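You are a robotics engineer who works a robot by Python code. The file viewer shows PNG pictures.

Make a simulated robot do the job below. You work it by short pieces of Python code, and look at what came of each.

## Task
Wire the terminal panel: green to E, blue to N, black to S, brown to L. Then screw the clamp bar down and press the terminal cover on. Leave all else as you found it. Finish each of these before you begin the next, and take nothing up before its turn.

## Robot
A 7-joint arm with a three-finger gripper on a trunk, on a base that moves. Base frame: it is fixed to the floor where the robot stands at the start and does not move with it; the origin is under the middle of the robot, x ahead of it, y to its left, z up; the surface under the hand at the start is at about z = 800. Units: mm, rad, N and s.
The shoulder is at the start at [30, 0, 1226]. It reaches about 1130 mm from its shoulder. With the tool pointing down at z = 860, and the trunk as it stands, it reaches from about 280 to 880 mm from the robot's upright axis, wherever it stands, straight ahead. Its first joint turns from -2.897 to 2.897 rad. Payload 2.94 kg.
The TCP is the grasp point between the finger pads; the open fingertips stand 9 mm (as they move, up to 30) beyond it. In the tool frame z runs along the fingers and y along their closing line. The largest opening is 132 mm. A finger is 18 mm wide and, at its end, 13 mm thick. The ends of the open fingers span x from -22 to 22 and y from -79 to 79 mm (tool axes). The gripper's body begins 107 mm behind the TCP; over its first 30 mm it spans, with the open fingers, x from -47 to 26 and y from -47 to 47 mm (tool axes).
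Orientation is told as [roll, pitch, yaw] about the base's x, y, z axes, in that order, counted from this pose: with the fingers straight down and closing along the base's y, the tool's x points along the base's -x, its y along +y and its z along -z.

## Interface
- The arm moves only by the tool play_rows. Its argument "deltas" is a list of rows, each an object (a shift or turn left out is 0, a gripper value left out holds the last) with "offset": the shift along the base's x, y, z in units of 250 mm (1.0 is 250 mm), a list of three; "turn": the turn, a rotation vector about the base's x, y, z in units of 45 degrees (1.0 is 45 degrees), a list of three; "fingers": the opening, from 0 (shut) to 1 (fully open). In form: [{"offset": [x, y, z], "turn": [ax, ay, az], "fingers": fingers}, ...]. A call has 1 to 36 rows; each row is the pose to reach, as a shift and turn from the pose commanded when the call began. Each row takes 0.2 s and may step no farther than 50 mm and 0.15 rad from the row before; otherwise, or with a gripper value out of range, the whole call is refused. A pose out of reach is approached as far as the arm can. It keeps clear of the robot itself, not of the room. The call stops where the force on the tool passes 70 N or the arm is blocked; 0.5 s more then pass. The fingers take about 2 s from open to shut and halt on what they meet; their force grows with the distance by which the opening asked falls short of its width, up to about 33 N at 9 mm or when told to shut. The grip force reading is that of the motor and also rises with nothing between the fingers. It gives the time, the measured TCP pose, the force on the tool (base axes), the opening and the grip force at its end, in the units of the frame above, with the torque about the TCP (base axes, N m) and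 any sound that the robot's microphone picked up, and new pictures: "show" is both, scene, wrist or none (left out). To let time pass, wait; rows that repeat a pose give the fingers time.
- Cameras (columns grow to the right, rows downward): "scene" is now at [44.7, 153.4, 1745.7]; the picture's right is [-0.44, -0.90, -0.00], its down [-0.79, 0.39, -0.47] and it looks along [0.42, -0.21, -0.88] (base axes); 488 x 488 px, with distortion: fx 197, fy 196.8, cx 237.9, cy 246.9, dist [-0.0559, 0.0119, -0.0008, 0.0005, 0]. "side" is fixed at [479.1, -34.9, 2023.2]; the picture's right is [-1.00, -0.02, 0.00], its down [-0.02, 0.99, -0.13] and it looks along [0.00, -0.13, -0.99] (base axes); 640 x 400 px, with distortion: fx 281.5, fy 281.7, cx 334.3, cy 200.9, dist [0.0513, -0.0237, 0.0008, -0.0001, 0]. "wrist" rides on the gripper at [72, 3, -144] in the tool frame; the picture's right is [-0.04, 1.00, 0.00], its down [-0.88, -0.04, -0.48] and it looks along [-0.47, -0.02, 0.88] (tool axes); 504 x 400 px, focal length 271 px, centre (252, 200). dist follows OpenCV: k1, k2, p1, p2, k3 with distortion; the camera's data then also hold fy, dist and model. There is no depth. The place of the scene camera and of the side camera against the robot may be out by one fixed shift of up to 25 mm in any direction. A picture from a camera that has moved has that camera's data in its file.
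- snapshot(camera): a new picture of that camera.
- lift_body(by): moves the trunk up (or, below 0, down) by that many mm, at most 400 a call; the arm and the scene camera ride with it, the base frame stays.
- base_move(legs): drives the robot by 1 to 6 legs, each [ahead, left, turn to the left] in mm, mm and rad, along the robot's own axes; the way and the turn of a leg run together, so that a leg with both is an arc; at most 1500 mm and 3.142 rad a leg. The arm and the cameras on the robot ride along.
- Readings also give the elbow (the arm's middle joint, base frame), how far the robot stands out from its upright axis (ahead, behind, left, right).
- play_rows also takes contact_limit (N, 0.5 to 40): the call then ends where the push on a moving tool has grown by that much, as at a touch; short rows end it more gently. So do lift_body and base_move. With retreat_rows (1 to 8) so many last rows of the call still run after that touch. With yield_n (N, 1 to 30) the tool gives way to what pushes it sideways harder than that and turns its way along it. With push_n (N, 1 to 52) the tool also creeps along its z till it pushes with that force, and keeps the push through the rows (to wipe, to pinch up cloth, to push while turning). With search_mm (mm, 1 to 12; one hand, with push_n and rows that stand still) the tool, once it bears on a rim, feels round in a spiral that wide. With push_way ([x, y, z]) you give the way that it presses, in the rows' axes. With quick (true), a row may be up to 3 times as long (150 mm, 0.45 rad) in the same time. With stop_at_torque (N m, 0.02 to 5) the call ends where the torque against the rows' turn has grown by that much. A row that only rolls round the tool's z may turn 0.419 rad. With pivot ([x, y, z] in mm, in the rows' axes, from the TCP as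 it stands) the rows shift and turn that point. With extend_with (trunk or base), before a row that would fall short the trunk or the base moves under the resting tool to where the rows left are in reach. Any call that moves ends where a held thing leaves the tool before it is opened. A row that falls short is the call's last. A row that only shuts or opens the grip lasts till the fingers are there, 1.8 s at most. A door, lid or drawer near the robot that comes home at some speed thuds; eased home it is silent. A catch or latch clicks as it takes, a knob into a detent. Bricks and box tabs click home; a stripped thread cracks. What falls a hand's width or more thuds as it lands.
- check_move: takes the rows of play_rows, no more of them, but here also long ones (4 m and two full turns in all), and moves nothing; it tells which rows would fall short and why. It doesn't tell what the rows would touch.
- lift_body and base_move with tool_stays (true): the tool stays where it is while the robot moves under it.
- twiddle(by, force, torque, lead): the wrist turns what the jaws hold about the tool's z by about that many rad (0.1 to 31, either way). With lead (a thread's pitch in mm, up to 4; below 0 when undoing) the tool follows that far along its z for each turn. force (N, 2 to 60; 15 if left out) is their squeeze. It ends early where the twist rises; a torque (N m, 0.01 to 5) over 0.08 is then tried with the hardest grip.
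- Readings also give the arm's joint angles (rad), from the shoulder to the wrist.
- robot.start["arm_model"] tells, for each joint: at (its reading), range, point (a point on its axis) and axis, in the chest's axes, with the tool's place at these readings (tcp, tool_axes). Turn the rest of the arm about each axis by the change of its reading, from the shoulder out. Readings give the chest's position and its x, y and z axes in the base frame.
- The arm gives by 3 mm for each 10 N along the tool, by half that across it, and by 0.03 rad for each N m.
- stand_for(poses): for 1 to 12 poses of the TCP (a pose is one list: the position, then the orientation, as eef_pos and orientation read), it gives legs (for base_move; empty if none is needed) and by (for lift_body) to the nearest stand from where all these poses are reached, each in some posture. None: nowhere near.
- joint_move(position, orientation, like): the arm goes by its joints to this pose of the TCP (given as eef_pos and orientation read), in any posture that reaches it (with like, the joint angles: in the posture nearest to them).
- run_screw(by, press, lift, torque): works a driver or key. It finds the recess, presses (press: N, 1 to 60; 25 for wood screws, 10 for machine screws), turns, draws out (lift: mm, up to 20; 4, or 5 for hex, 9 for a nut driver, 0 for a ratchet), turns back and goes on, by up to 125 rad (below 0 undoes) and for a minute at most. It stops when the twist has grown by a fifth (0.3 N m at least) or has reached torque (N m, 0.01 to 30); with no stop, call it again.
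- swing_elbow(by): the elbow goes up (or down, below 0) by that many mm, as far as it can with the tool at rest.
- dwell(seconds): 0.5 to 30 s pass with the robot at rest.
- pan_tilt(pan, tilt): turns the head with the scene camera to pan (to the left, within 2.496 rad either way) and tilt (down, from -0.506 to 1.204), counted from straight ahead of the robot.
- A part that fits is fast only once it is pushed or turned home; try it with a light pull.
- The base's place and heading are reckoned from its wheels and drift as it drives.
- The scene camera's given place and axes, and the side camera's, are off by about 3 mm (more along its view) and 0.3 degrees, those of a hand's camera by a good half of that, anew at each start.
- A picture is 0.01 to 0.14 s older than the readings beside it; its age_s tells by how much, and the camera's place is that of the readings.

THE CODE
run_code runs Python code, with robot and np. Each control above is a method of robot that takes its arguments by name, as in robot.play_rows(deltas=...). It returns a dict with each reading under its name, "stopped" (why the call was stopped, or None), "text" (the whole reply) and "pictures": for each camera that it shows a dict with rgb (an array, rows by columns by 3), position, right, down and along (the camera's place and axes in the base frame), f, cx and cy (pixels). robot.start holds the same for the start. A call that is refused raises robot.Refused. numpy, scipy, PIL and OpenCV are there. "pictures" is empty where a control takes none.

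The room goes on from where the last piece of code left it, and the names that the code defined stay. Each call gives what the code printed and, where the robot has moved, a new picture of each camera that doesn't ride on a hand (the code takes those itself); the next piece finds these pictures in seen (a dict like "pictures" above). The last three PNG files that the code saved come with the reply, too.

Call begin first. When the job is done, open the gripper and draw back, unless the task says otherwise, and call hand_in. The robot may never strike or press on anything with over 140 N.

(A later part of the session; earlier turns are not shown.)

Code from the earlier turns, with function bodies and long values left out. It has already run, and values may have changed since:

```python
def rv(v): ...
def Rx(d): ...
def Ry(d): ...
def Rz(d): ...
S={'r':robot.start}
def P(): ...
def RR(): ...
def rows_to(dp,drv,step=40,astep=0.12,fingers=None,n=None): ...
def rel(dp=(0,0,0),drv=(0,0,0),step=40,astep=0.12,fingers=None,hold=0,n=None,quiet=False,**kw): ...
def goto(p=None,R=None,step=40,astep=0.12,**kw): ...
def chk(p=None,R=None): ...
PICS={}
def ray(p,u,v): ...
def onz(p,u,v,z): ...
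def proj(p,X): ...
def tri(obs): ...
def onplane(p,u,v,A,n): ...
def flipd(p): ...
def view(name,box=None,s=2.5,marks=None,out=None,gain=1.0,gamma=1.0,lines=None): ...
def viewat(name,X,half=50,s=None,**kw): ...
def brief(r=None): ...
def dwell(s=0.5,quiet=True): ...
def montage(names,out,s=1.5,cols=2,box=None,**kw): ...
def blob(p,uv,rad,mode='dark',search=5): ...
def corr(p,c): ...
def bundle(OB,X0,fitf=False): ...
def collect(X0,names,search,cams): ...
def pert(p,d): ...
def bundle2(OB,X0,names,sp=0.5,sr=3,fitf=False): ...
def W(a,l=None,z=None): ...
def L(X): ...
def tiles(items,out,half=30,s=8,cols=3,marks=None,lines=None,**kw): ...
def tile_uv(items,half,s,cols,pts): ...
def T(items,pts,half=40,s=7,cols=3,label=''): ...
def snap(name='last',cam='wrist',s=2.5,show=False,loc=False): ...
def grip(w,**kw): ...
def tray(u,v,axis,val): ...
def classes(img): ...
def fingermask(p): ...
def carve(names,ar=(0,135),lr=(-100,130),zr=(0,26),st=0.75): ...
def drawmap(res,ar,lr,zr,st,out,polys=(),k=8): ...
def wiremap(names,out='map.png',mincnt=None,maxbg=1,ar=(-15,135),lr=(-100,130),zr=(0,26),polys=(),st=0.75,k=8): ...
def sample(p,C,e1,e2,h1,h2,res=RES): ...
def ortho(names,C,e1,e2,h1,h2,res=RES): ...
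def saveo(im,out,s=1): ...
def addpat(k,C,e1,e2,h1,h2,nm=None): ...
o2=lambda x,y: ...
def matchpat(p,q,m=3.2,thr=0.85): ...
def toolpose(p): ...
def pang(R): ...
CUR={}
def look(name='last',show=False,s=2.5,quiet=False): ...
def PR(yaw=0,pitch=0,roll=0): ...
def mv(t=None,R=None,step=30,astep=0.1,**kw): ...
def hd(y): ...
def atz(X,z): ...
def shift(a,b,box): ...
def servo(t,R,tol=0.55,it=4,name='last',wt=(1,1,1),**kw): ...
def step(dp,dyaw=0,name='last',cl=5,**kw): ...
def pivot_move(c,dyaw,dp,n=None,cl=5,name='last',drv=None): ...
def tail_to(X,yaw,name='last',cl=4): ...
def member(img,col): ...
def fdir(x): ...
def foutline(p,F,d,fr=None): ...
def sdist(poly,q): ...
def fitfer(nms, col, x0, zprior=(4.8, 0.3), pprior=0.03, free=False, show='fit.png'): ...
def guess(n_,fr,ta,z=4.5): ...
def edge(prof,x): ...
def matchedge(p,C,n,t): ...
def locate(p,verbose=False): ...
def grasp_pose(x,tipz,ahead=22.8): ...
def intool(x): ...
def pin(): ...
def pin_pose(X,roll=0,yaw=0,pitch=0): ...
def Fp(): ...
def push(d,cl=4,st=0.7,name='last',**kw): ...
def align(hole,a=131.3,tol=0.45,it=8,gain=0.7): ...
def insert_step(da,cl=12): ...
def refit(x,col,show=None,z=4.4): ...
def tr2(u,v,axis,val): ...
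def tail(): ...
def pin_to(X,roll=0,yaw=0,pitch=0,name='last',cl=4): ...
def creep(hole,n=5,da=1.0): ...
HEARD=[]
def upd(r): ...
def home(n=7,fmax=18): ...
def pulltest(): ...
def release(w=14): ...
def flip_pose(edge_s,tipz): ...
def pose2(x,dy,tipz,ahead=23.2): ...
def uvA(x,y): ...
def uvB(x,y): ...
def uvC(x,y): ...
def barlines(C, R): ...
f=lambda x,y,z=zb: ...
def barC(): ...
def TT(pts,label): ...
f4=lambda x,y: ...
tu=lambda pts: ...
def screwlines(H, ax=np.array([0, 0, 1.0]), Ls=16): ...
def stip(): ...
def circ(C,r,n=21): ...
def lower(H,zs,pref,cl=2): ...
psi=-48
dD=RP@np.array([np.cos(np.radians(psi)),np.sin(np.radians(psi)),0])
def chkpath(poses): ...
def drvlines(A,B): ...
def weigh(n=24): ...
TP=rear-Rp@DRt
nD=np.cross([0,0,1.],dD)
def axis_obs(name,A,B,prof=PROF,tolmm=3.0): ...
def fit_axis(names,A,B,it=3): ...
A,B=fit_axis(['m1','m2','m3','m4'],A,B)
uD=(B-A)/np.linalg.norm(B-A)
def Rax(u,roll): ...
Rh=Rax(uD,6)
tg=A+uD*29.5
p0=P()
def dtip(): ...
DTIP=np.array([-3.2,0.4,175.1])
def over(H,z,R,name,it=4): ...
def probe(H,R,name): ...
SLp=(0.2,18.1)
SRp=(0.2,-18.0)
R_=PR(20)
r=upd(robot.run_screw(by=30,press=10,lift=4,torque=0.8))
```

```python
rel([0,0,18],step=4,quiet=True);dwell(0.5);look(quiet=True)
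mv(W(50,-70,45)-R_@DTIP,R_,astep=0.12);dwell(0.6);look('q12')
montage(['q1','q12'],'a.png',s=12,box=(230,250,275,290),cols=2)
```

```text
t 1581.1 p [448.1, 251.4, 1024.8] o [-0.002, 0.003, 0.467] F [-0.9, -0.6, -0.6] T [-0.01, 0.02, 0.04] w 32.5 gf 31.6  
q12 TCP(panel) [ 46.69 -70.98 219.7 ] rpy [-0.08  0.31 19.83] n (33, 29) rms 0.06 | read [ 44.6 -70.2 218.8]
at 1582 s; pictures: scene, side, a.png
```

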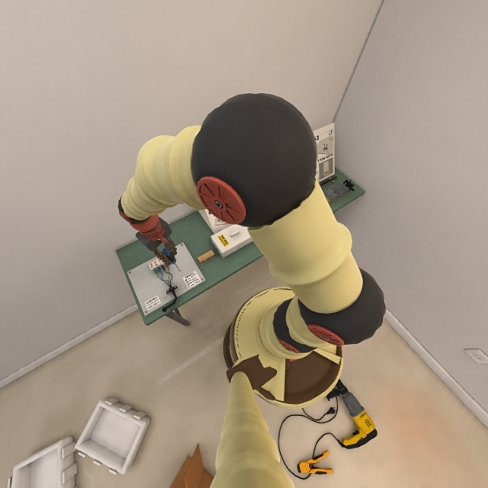

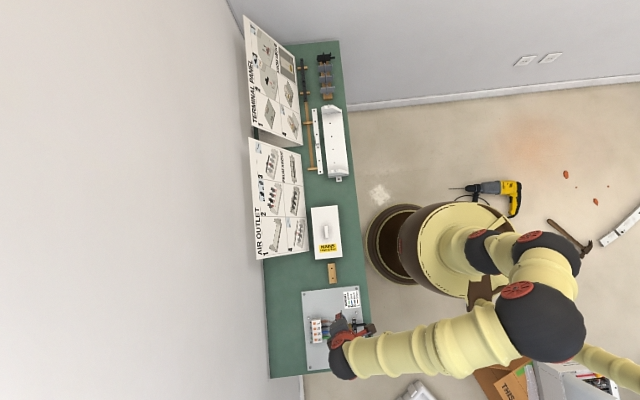

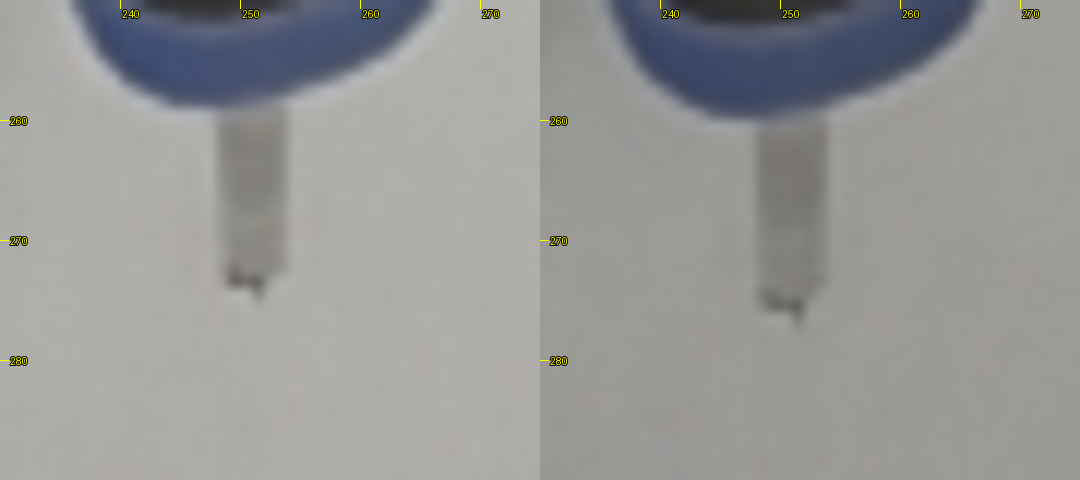

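```python
x=tr2(250.9,275.4,2,161)-[3,0,0];print(x)
DTIP=np.array([x[0],x[1],175.1])
def screw(H,z,name,by=30,torque=0.8,press=10):
    mv(W(H[0],H[1],42)-R_@DTIP,R_,astep=0.12,quiet=True);dwell(0.5);look(quiet=True)
    print(over(H,z,R_,name).round(2))
    r=upd(robot.run_screw(by=by,press=press,lift=4,torque=torque))
    print({k:r[k] for k in r if k not in ('text','pictures','chest axes','elbow','stands out','head pan, tilt','trunk travel left (down, up)','robot x, y, heading','chest position')})
    dwell(0.6);look(name+'e',quiet=True);print(dtip().round(2),Fp())
    rel([0,0,18],step=4,quiet=True);dwell(0.5);look(name+'f',quiet=True)
    return r
screw(SLp,28.5,'q13')
view('q13f',(200,140,300,300),6,out='a.png',gamma=0.7)
```

```text
[ -1.0428908    0.55529057 161.        ]
servo 3 TCP [ -1.15  17.21 203.52] err [-0.56 -0.01 -0.08] rpy [-0.07  0.04 19.76] n (31, 19) F [-0.47, -0.12, -0.93]
[-0.41 17.85 28.41]
{'stopped': None, 'time_s': 1645.9, 'eef_pos': [393.4, 333.7, 1006.0], 'orientation': [0.001, 0.003, -1.407], 'force': [-0.2, 0.1, -1.4], 'torque': [-0.02, -0.01, 0.01], 'grip_width': 32.5, 'gripper_force': 31.0, 'joint angles': [-0.744, 0.049, 0.581, 1.766, 0.003, 0.74, 2.147], 'turned': 12.182}
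[-0.31 16.79 25.06] [-0.1  0.  -1. ]
at 1648 s; pictures: scene, side, a.png
```

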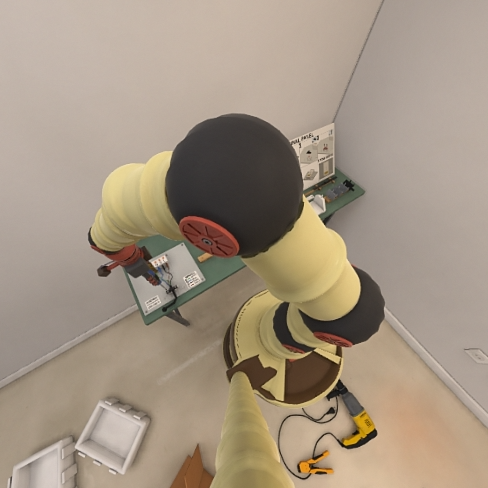

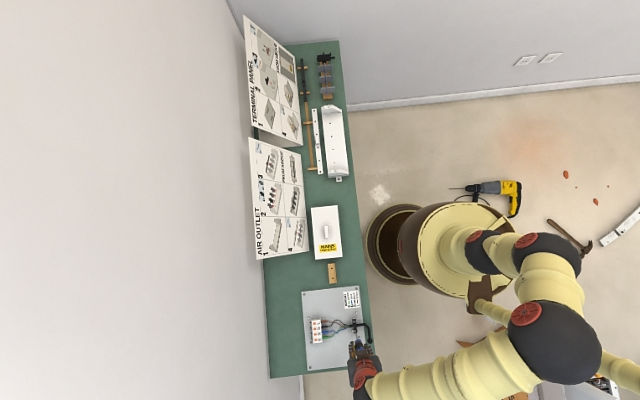

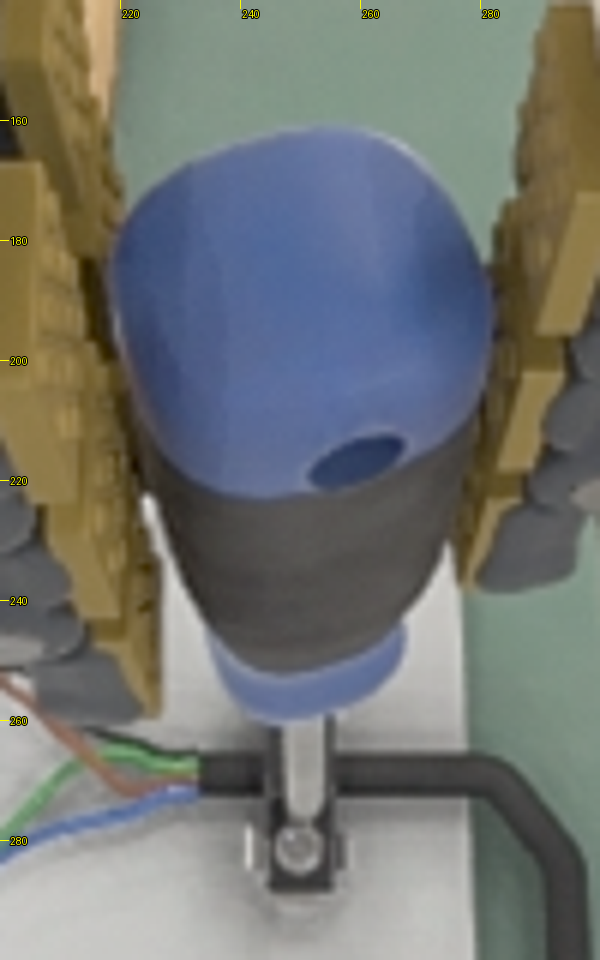

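```python
screw(SRp,28.5,'q14')
view('q14f',(200,140,300,300),6,out='a.png',gamma=0.7);print(HEARD[-2:])
```

```text
servo 4 TCP [ -0.88 -18.62 202.96] err [-0.29  0.26 -0.64] rpy [-0.000e+00 -1.000e-02  2.024e+01] n (34, 19) F [0.01, -0.18, -0.92]
[ -0.06 -17.74  27.86]
{'stopped': None, 'time_s': 1718.8, 'eef_pos': [396.2, 298.2, 1004.8], 'orientation': [0.003, -0.001, -1.482], 'force': [-1.0, -0.4, -1.1], 'torque': [0.05, 0.02, 0.04], 'grip_width': 32.5, 'gripper_force': 31.0, 'joint angles': [-0.684, 0.002, 0.597, 1.819, -0.003, 0.717, 2.168], 'turned': 16.074}
[ -0.95 -20.27  24.45] [ 0.3  0.2 -1.3]
[(763.2, 'snap'), (1042.1, 'snap')]
at 1721 s; pictures: scene, side, a.png
```

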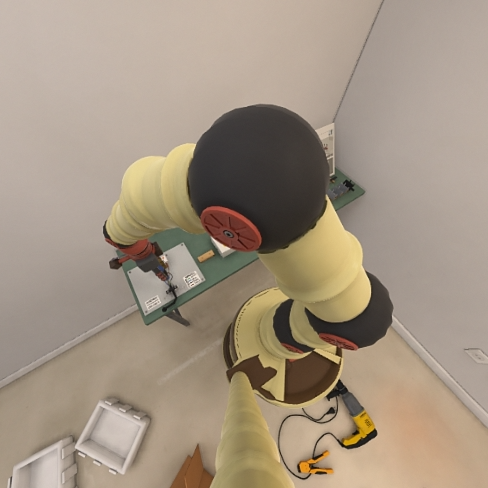

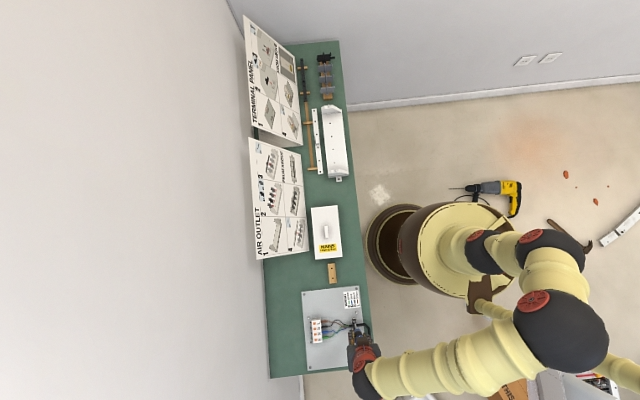

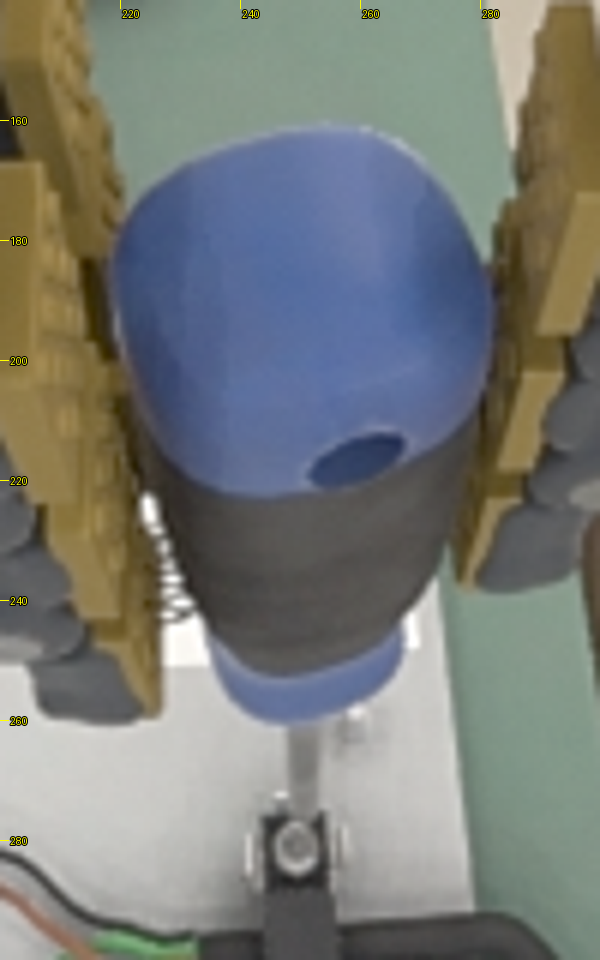

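```python
def meas_tip(name):
    mv(W(50,-70,45)-R_@DTIP,R_,astep=0.12,quiet=True);dwell(0.6);look(name,quiet=True)
    g=PICS[name]['rgb'].astype(float).mean(2);box=g[264:290,240:262];bg=np.median(box);d=np.clip(bg-box,0,None)
    from scipy.ndimage import gaussian_filter
    ds=gaussian_filter(d,0.6);w=np.clip(ds-0.72*ds.max(),0,None);vv,uu=np.mgrid[264:290,240:262]+0.5
    v=(w*vv).sum()/w.sum();row=d[2:6].mean(0);row=np.clip(row-0.3*row.max(),0,None);u=(row*uu[0]).sum()/row.sum()
    x=tr2(u,v,2,161)-[3,0,0];print('tip px',round(u,2),round(v,2),x.round(2));return np.array([x[0],x[1],175.1])
DTIP=meas_tip('q15')
montage(['q12','q15'],'b.png',s=12,box=(230,250,275,290),cols=2)
assert abs(DTIP[0])<5 and abs(DTIP[1])<3
screw(SLp,27.5,'q16')
view('q16f',(200,140,300,300),6,out='a.png',gamma=0.7);print(HEARD[-2:])
```

```text
tip px 250.64 270.26 [ -6.71   0.62 161.  ]
Traceback (most recent call last):
  File "code162", line 10, in <module>
    assert abs(DTIP[0])<5 and abs(DTIP[1])<3
           ^^^^^^^^^^^^^^^^^^^^^^^^^^^^^^^^^
AssertionError
at 1726 s; pictures: scene, side, b.png
```

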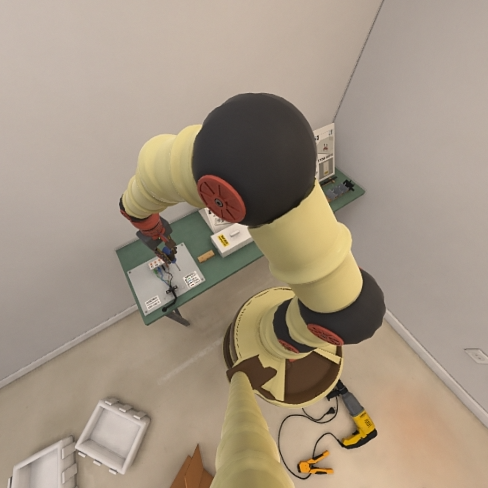

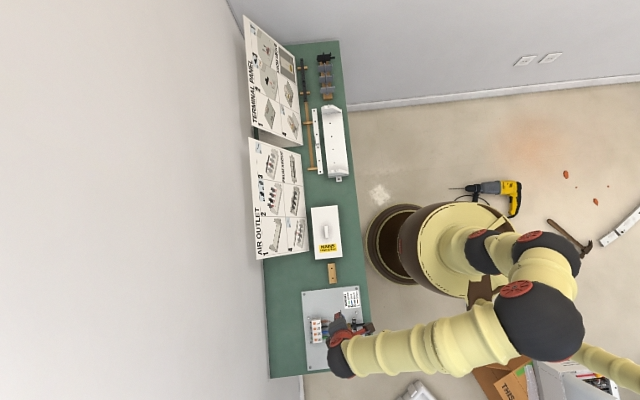

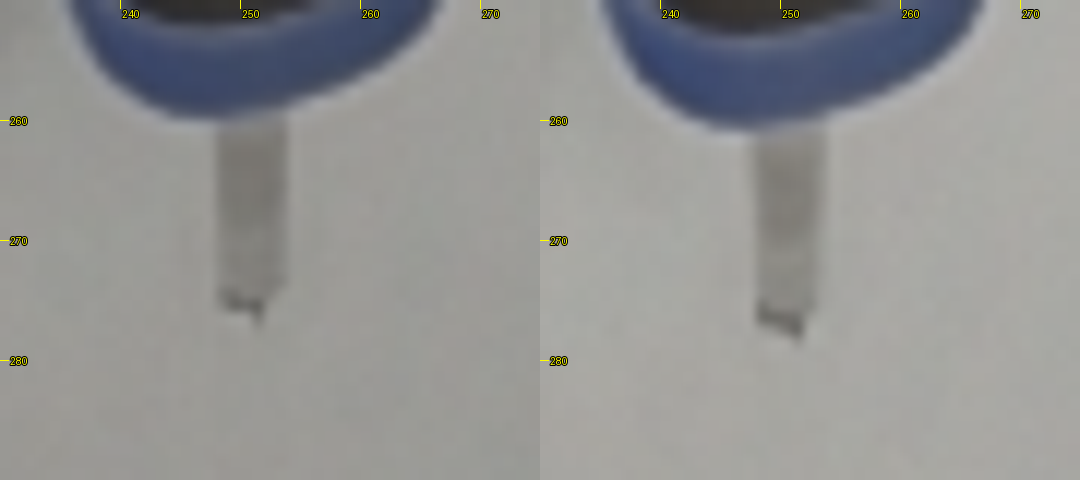

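```python
def tip_from(name):
    g=PICS[name]['rgb'].astype(float).mean(2);box=g[264:290,240:262];bg=np.median(box);d=np.clip(bg-box,0,None)
    row=d[2:6].mean(0);row=np.clip(row-0.3*row.max(),0,None);u=(row*(np.arange(240,262)+0.5)).sum()/row.sum()
    c=int(round(u))-240;prof=d[:,c-2:c+2].mean(1);lv=0.5*prof[6:].max();i=np.where(prof>lv)[0].max();v=264.5+i+(prof[i]-lv)/(prof[i]-prof[i+1])-0.7
    x=tr2(u,v,2,161)-[3,0,0];print('tip px',round(u,2),round(v,2),x.round(2));return np.array([x[0],x[1],175.1])
for n in ('q1','q12','q15'): DTIP=tip_from(n)
def meas_tip(name):
    mv(W(50,-70,45)-R_@DTIP,R_,astep=0.12,quiet=True);dwell(0.6);look(name,quiet=True);return tip_from(name)
assert abs(DTIP[0])<3 and abs(DTIP[1])<3
screw(SLp,27.5,'q16')
view('q16f',(200,140,300,300),6,out='a.png',gamma=0.7);print(HEARD[-2:])
```

```text
tip px 251.09 273.42 [ -3.2    0.26 161.  ]
tip px 250.96 275.43 [ -1.01   0.49 161.  ]
tip px 250.64 277.15 [  0.84   0.92 161.  ]
servo 4 TCP [  0.21  16.99 203.27] err [-1.1  -0.54  0.67] rpy [-0.21 -0.18 19.78] n (32, 21) F [-0.39, -0.28, -0.94]
[-0.17 17.14 28.16]
{'stopped': 'the twist has grown', 'time_s': 1769.8, 'eef_pos': [393.7, 335.4, 1001.0], 'orientation': [-0.007, -0.01, -1.091], 'force': [0.5, 0.9, 0.2], 'torque': [0.06, 0.0, -0.02], 'grip_width': 32.4, 'gripper_force': 31.2, 'joint angles': [-0.749, 0.059, 0.593, 1.751, -0.01, 0.742, 1.847], 'turned': 6.353}
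[ 0.51 18.25 18.85] [ 0.3  0.5 -0.7]
[(763.2, 'snap'), (1042.1, 'snap')]
at 1772 s; pictures: scene, side, a.png
```

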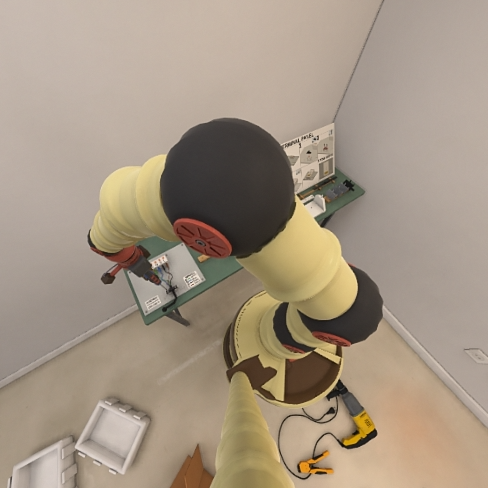

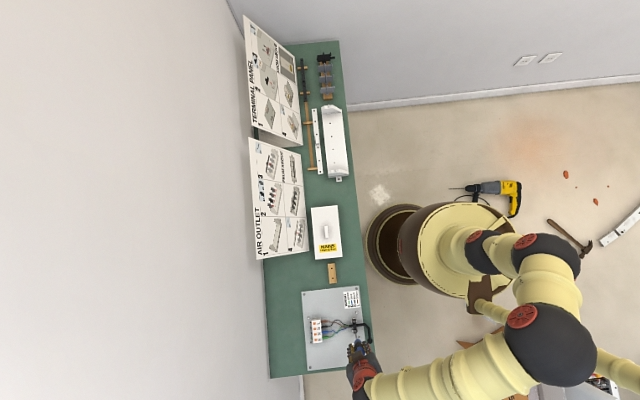

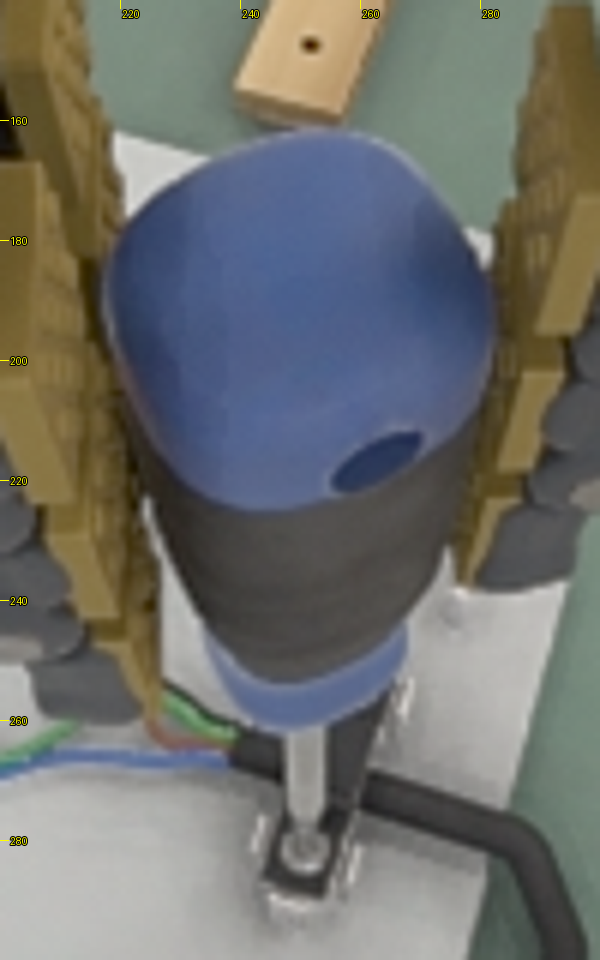

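```python
DTIP=meas_tip('q17')
montage(['q15','q17'],'b.png',s=12,box=(230,250,275,290),cols=2)
assert abs(DTIP[0])<6 and abs(DTIP[1])<4
screw(SRp,27.0,'q18')
view('q18f',(200,140,300,300),6,out='a.png',gamma=0.7);print(HEARD[-2:])
```

```text
tip px 251.01 277.26 [  0.98   0.52 161.  ]
servo 3 TCP [  0.87 -18.21 201.8 ] err [-0.42 -0.06 -0.3 ] rpy [ 0.24  0.1  20.01] n (35, 19) F [0.0, -0.42, -0.93]
[ -0.75 -17.46  26.71]
{'stopped': 'the twist has grown', 'time_s': 1811.2, 'eef_pos': [398.0, 297.8, 1000.5], 'orientation': [0.002, -0.013, 0.718], 'force': [-0.7, 0.0, -1.3], 'torque': [0.05, 0.15, 0.02], 'grip_width': 32.9, 'gripper_force': 31.4, 'joint angles': [-0.681, 0.003, 0.607, 1.817, 0.003, 0.695, -0.038], 'turned': 2.217}
[  0.69 -16.89  18.76] [-0.5  0.5 -0.9]
[(763.2, 'snap'), (1042.1, 'snap')]
at 1814 s; pictures: scene, side, b.png, a.png
```

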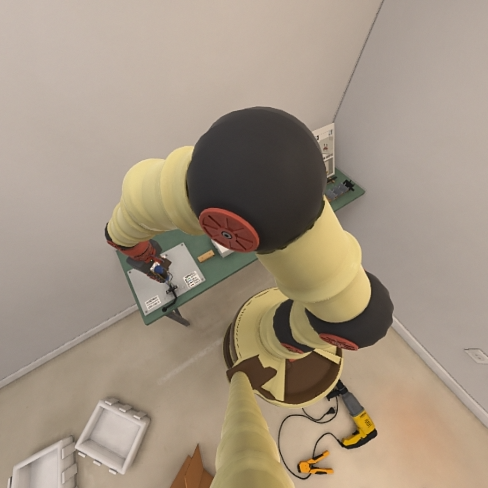

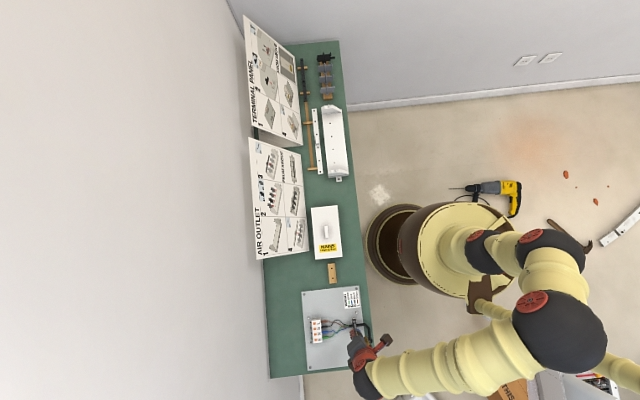

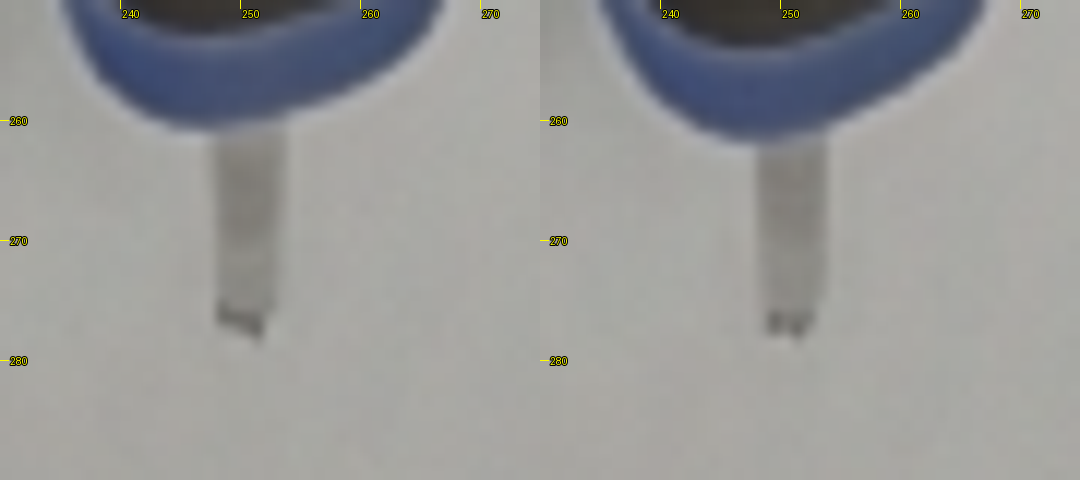

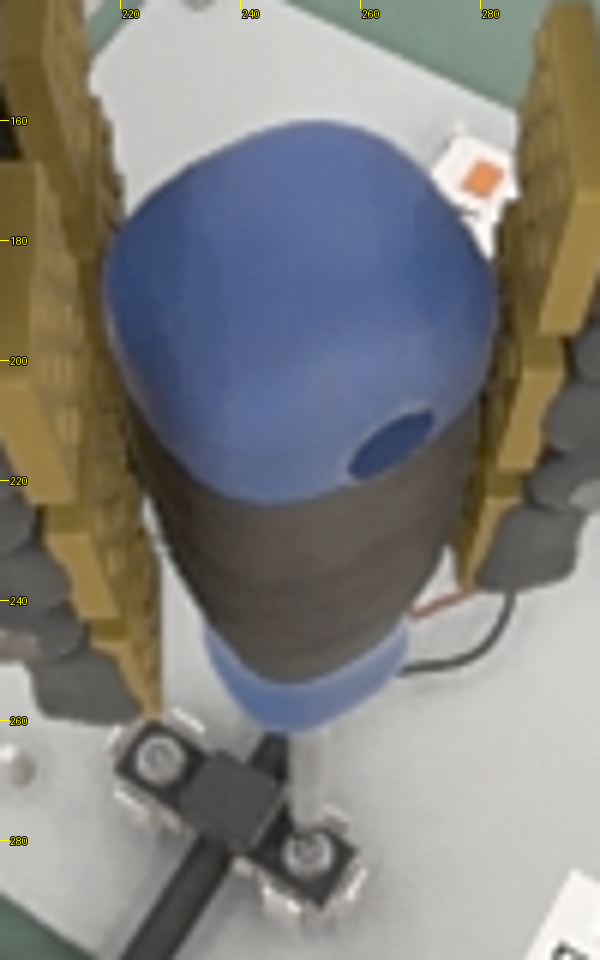

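```python
DTIP=meas_tip('q19')
assert abs(DTIP[0])<6 and abs(DTIP[1])<4
screw(SLp,26.5,'q20',by=2.0,torque=0.35)
view('q20f',(200,140,300,300),6,out='a.png',gamma=0.7);print(HEARD[-2:])
```

```text
tip px 251.44 278.34 [2.17e+00 9.00e-02 1.61e+02]
servo 4 TCP [  2.61  19.18 201.07] err [ 0.34  0.41 -0.53] rpy [ 0.07  0.06 20.17] n (33, 20) F [-0.11, 0.06, -0.86]
[ 0.31 18.64 25.97]
{'stopped': 'the twist has grown', 'time_s': 1842.2, 'eef_pos': [395.1, 336.6, 999.5], 'orientation': [0.008, -0.011, 1.892], 'force': [-0.7, -0.4, -0.9], 'torque': [0.05, 0.07, 0.04], 'grip_width': 32.9, 'gripper_force': 31.2, 'joint angles': [-0.738, 0.059, 0.592, 1.752, 0.017, 0.735, -1.168], 'turned': 0.052}
[-0.16 18.44 18.3 ] [ 0.1  0.3 -0.7]
[(763.2, 'snap'), (1042.1, 'snap')]
at 1845 s; pictures: scene, side, a.png
```

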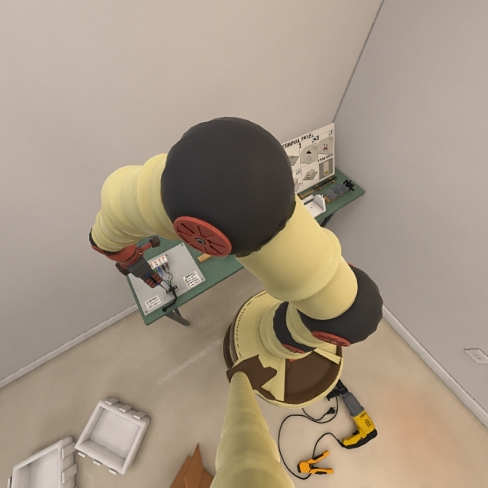

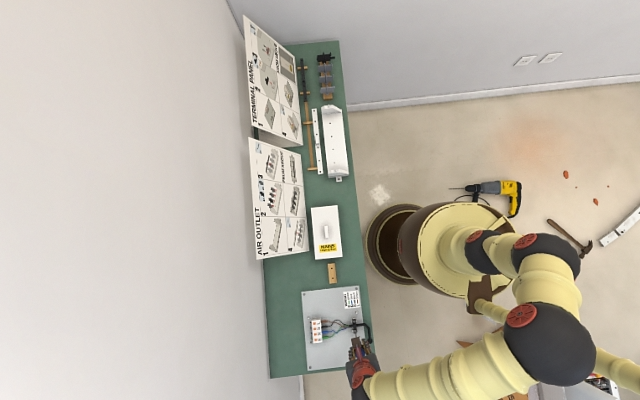

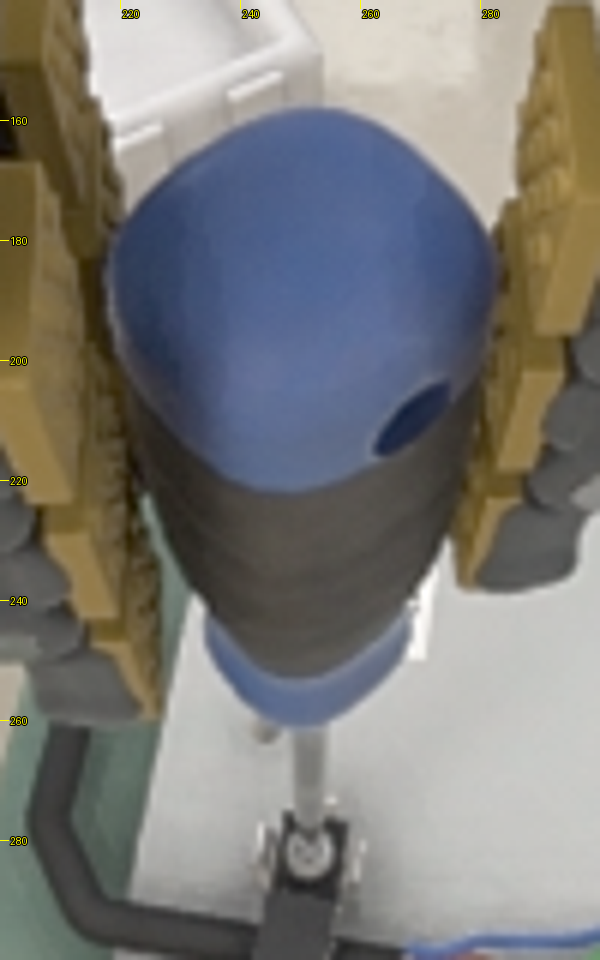

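```python
DTIP=meas_tip('q21')
goto(W(20,-60,262),PR(70),step=25,astep=0.1)
chkpath([(p0+[20,20,0],PR(psi+180,0)),(p0,PR(psi+180,45)),(p0,Rh)])
for pp,Rq in [(p0+[20,20,0],PR(psi+180,0)),(p0,PR(psi+180,45)),(p0,Rh)]:
    r=goto(pp,Rq,step=25,astep=0.08);print(S['r']['joint angles'])
    if r['stopped'] or np.linalg.norm(P()-pp)>8: raise SystemExit
upd(robot.lift_body(by=-130));brief();print(S['r']['joint angles'],S['r']['chest position'])
goto(tg+[0,0,50],Rh,step=12);dwell(0.6);look('u1');view('u1',s=2.5,lines=drvlines(A,B))
```

```text
tip px 251.58 278.49 [ 2.34e+00 -6.00e-02  1.61e+02]
t 1850.5 p [421.6, 259.5, 1068.9] o [0.0, -0.003, 1.343] F [0.2, 0.1, -0.9] T [0.05, 0.02, 0.0] w 32.9 gf 31.8  
every row is in reach
t 1853.7 p [348.2, 205.0, 1073.9] o [0.002, 0.004, 2.417] F [0.1, -0.6, -1.6] T [0.01, 0.02, 0.01] w 32.9 gf 31.3  
[-0.574, -0.269, 0.548, 2.032, -0.009, 0.831, -1.838]
t 1856.2 p [330.0, 183.0, 1074.7] o [0.009, 0.786, 2.429] F [0.3, -0.4, -0.7] T [0.02, 0.02, -0.02] w 32.9 gf 31.4  
[-1.098, -0.304, 0.731, 2.077, -0.885, 1.087, -0.716]
t 1858.6 p [329.3, 182.0, 1072.1] o [-1.071, 1.449, 1.351] F [0.2, 0.2, -1.6] T [-0.04, 0.02, 0.0] w 32.9 gf 31.2  
[-1.307, 0.051, 0.956, 1.881, -1.117, 1.621, -0.115]
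t 1860.6 p [329.2, 179.9, 943.7] o [-1.056, 1.449, 1.366] F [0.7, 0.2, -0.6] T [0.0, 0.03, -0.02] w 32.9 gf 31.6  
[-1.306, 0.038, 0.979, 1.866, -1.119, 1.623, -0.122] [1.9, 3.1, 1044.2]
t 1862.5 p [329.1, 186.2, 865.4] o [-1.059, 1.453, 1.353] F [0.8, 0.0, -1.6] T [0.03, 0.03, 0.02] w 32.9 gf 31.0  
u1 TCP(panel) [ -83.12 -121.43   60.14] rpy [-60.52  83.34  70.78] n (5, 10) rms 0.06 | read [ -81.7 -121.8   59.5]
at 1863 s; pictures: scene, side, u1.png
```

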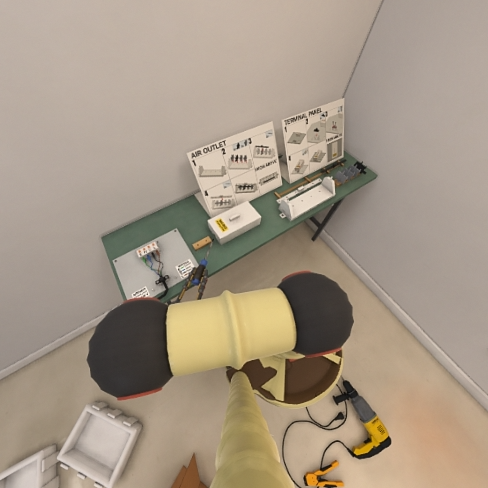

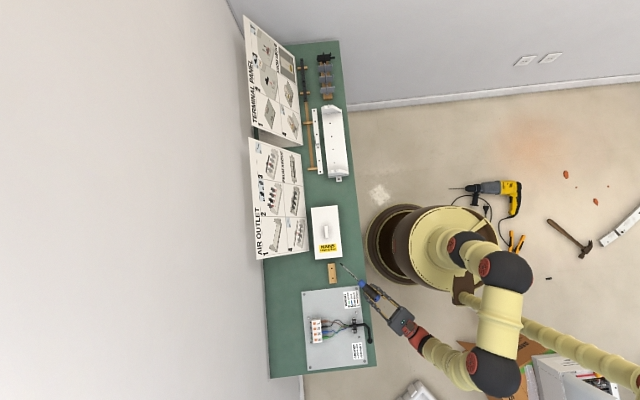

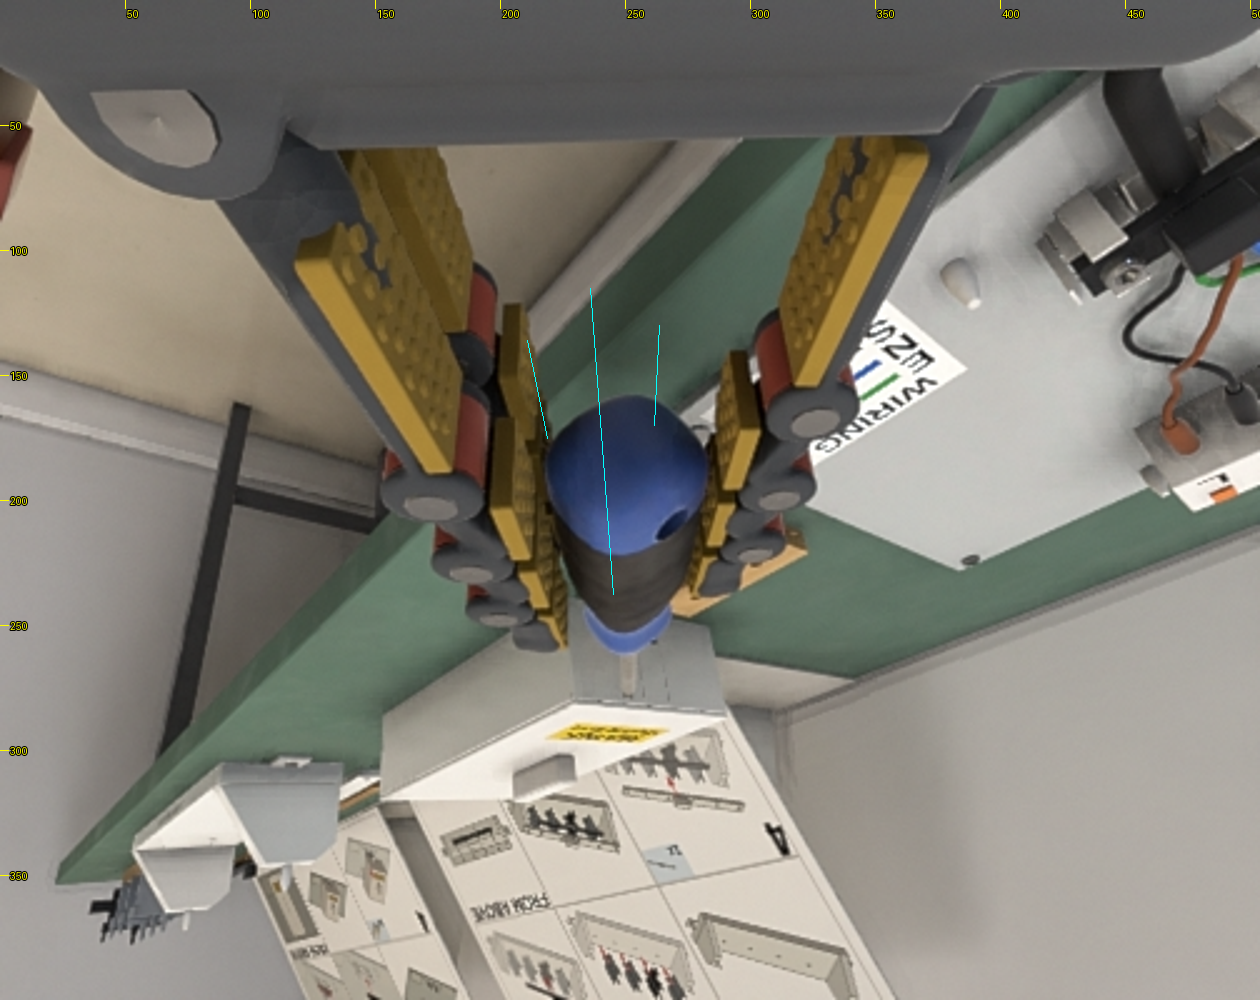

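```python
Rh2=Rh@Ry(-0.7)
print((Rh2@DTIP+tg-B).round(1))
servo(tg+[0,0,5],Rh2,tol=0.7,it=3,name='u2',step=4,contact_limit=2.5)
r=rel([0,0,-8],step=0.6,contact_limit=2);dwell(0.6,False);look('u3');print((CUR['t']-tg).round(1))
if abs((CUR['t']-tg)[2])<2.5:
    upd(robot.play_rows(deltas=[{'fingers':w/132.2} for w in (24,28,31,33,35,37,39)]));brief();look('u4',quiet=True)
    dwell(2.5,False);look('u5',quiet=True)
    montage(['u3','u4','u5'],'a.png',s=3.3,box=(185,110,320,300),gamma=0.7,cols=3)
```

```text
[-0.   0.1  0.2]
servo 3 TCP [ -82.89 -123.19   15.55] err [-0.04  0.82  0.09] rpy [-56.61  82.72  75.14] n (14, 10) F [0.26, 0.17, -0.76]
t 1870.8 p [329.2, 184.9, 819.7] o [-0.983, 1.445, 1.433] F [0.2, 0.4, -1.8] T [0.01, 0.05, -0.01] w 32.9 gf 31.4 STOP stopped in row 7: the force on the tool changed by as much as was asked; the commanded pose now lies on the row's line, as far along as the tool got [('stopped in row 7', "the force on the tool changed by as much as was asked; the commanded pose now lies on the row's line, as far along as the tool got")]
t 1871.4 p [329.1, 184.6, 819.5] o [-0.998, 1.442, 1.421] F [0.1, 1.8, 1.2] T [0.04, 0.02, 0.03] w 32.9 gf 31.5  [('mean force', [-0.28, 0.33, -0.17])]
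u3 TCP(panel) [ -82.29 -123.86   12.83] rpy [-57.29  82.71  74.5 ] n (14, 11) rms 0.04 | read [ -81.6 -122.9   13.4]
[0.5 0.2 2.4]
t 1874.0 p [329.0, 184.4, 819.5] o [-0.951, 1.446, 1.467] F [0.6, 0.6, -0.6] T [0.01, 0.02, 0.0] w 38.3 gf 0.1  [('mean force', [-0.03, 0.29, 0.25])]
t 1876.5 p [329.0, 184.4, 819.5] o [-0.951, 1.446, 1.467] F [0.2, 0.4, 0.1] T [0.02, -0.02, 0.0] w 38.3 gf 0.1  [('mean force', [-0.1, 0.12, 0.08])]
at 1877 s; pictures: scene, side, a.png
```

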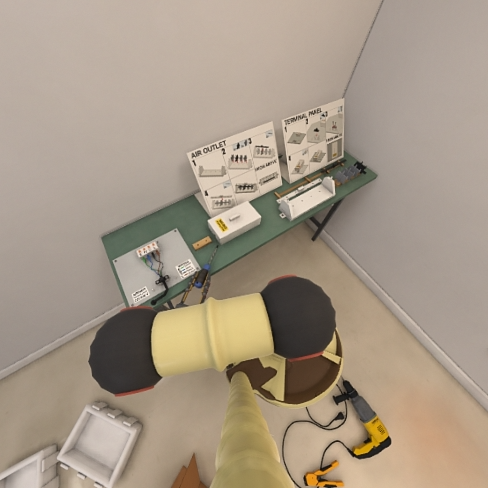

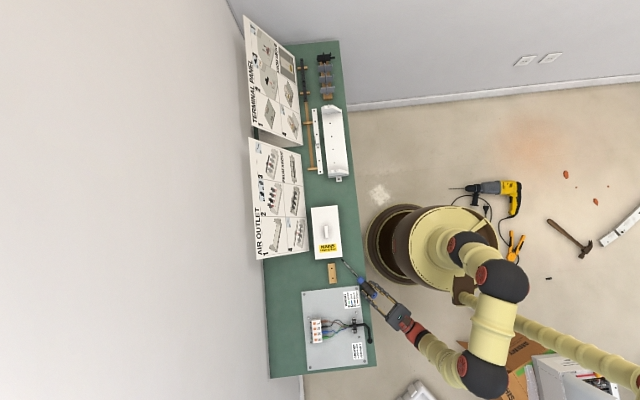

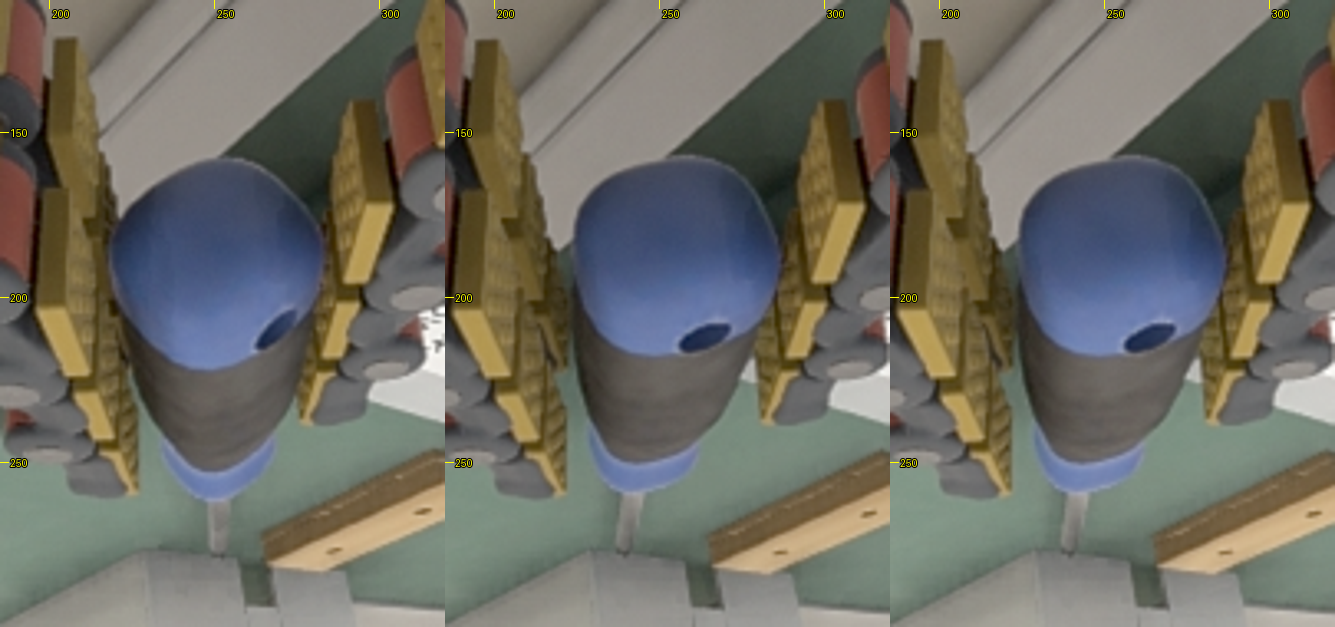

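```python
upd(robot.play_rows(deltas=[{'fingers':w/132.2} for w in (41,43,45,47,49)]));brief();look('u6',quiet=True)
dwell(2.5,False);look('u7',quiet=True)
montage(['u5','u6','u7'],'a.png',s=3.3,box=(185,110,320,300),gamma=0.7,cols=3)
```

```text
t 1877.9 p [328.8, 183.7, 820.4] o [-0.959, 1.44, 1.459] F [-0.1, -0.9, 0.8] T [0.0, 0.01, 0.02] w 46.4 gf 0.0  [('mean force', [0.15, -0.09, 0.01])]
t 1880.4 p [329.0, 184.2, 819.9] o [-0.96, 1.447, 1.461] F [0.1, 0.1, -1.2] T [-0.02, -0.01, 0.01] w 49.3 gf 0.1  [('mean force', [-0.19, -0.13, 0.08])]
at 1880 s; pictures: scene, side, a.png
```

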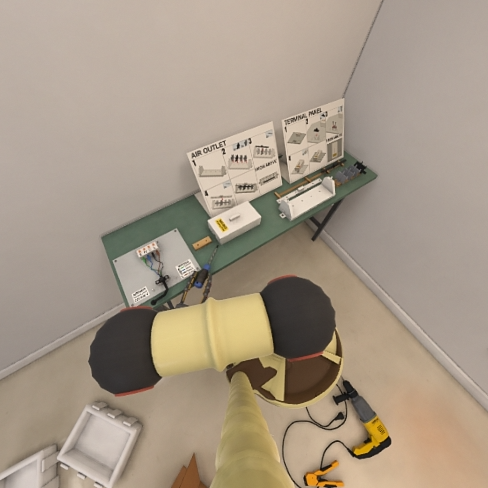

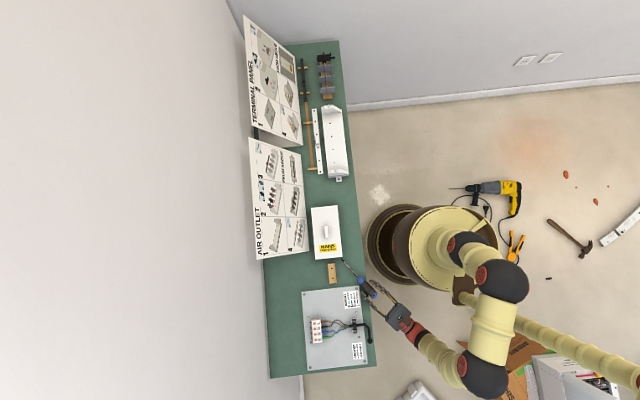

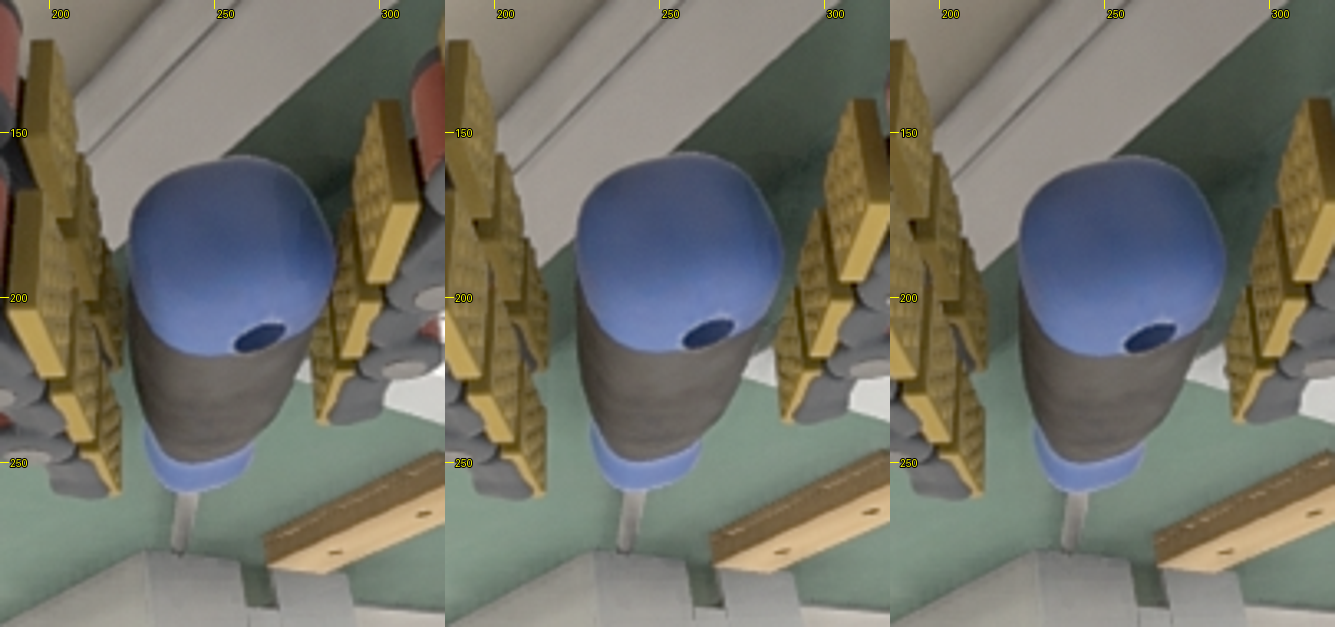

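```python
r=rel(CUR['R'][:,0]*25+np.array([0,0,25.])-uD*5,step=3,contact_limit=2)
assert not r['stopped']
for pp,Rq in [(tg+[0,0,75]-uD*10,Rh),(tg+[0,0,85]-uD*10,PR(psi+180,60)),(tg+[0,0,90],PR(psi+180,30)),(tg+[0,0,90],PR(psi+180))]:
    r=goto(pp,Rq,step=20,astep=0.07,quiet=True)
    if r['stopped'] or np.linalg.norm(P()-pp)>8: raise SystemExit
print(S['r']['joint angles'])
grip(100)
goto(TP+dD*60+nD*45+[0,0,65],PR(psi+180));dwell(0.6);look('u8')
goto(TP+dD*60-nD*15+[0,0,65],PR(psi+180));dwell(0.6);look('u9')
montage(['u8','u9'],'a.png',s=2.5,box=(120,100,380,400),gamma=0.7,cols=2,lines=drvlines(A,B))
```

```text
t 1884.3 p [324.4, 183.0, 870.2] o [-0.952, 1.446, 1.467] F [0.0, 0.3, 1.4] T [0.0, 0.04, -0.01] w 49.3 gf 0.2  
[-0.552, -0.257, 0.543, 2.152, 0.002, 0.702, -1.871]
t 1892.3 p [326.2, 183.1, 906.0] o [-0.004, -0.004, 2.418] F [-1.1, -1.0, 0.0] T [0.03, 0.0, -0.02] w 99.9 gf 0.0  [('mean force', [0.01, -0.12, -0.01])]
t 1893.5 p [415.9, 159.9, 901.3] o [-0.004, -0.003, 2.42] F [-0.4, -0.2, 0.4] T [-0.01, -0.02, -0.01] w 99.9 gf 0.0  
u8 TCP(panel) [   2.1  -157.29   94.27] rpy [-6.0000e-02 -8.0000e-02  1.3188e+02] n (25, 8) rms 0.06 | read [   2.7 -156.7   93.9]
t 1895.0 p [374.9, 119.9, 899.7] o [0.0, 0.004, 2.419] F [0.2, -0.1, -0.4] T [0.0, 0.05, 0.01] w 99.9 gf 0.1  
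u9 TCP(panel) [ -44.32 -193.89   94.49] rpy [  0.2    0.24 131.89] n (6, 3) rms 0.04 | read [ -44.  -192.7   93.8]
at 1896 s; pictures: scene, side, a.png
```

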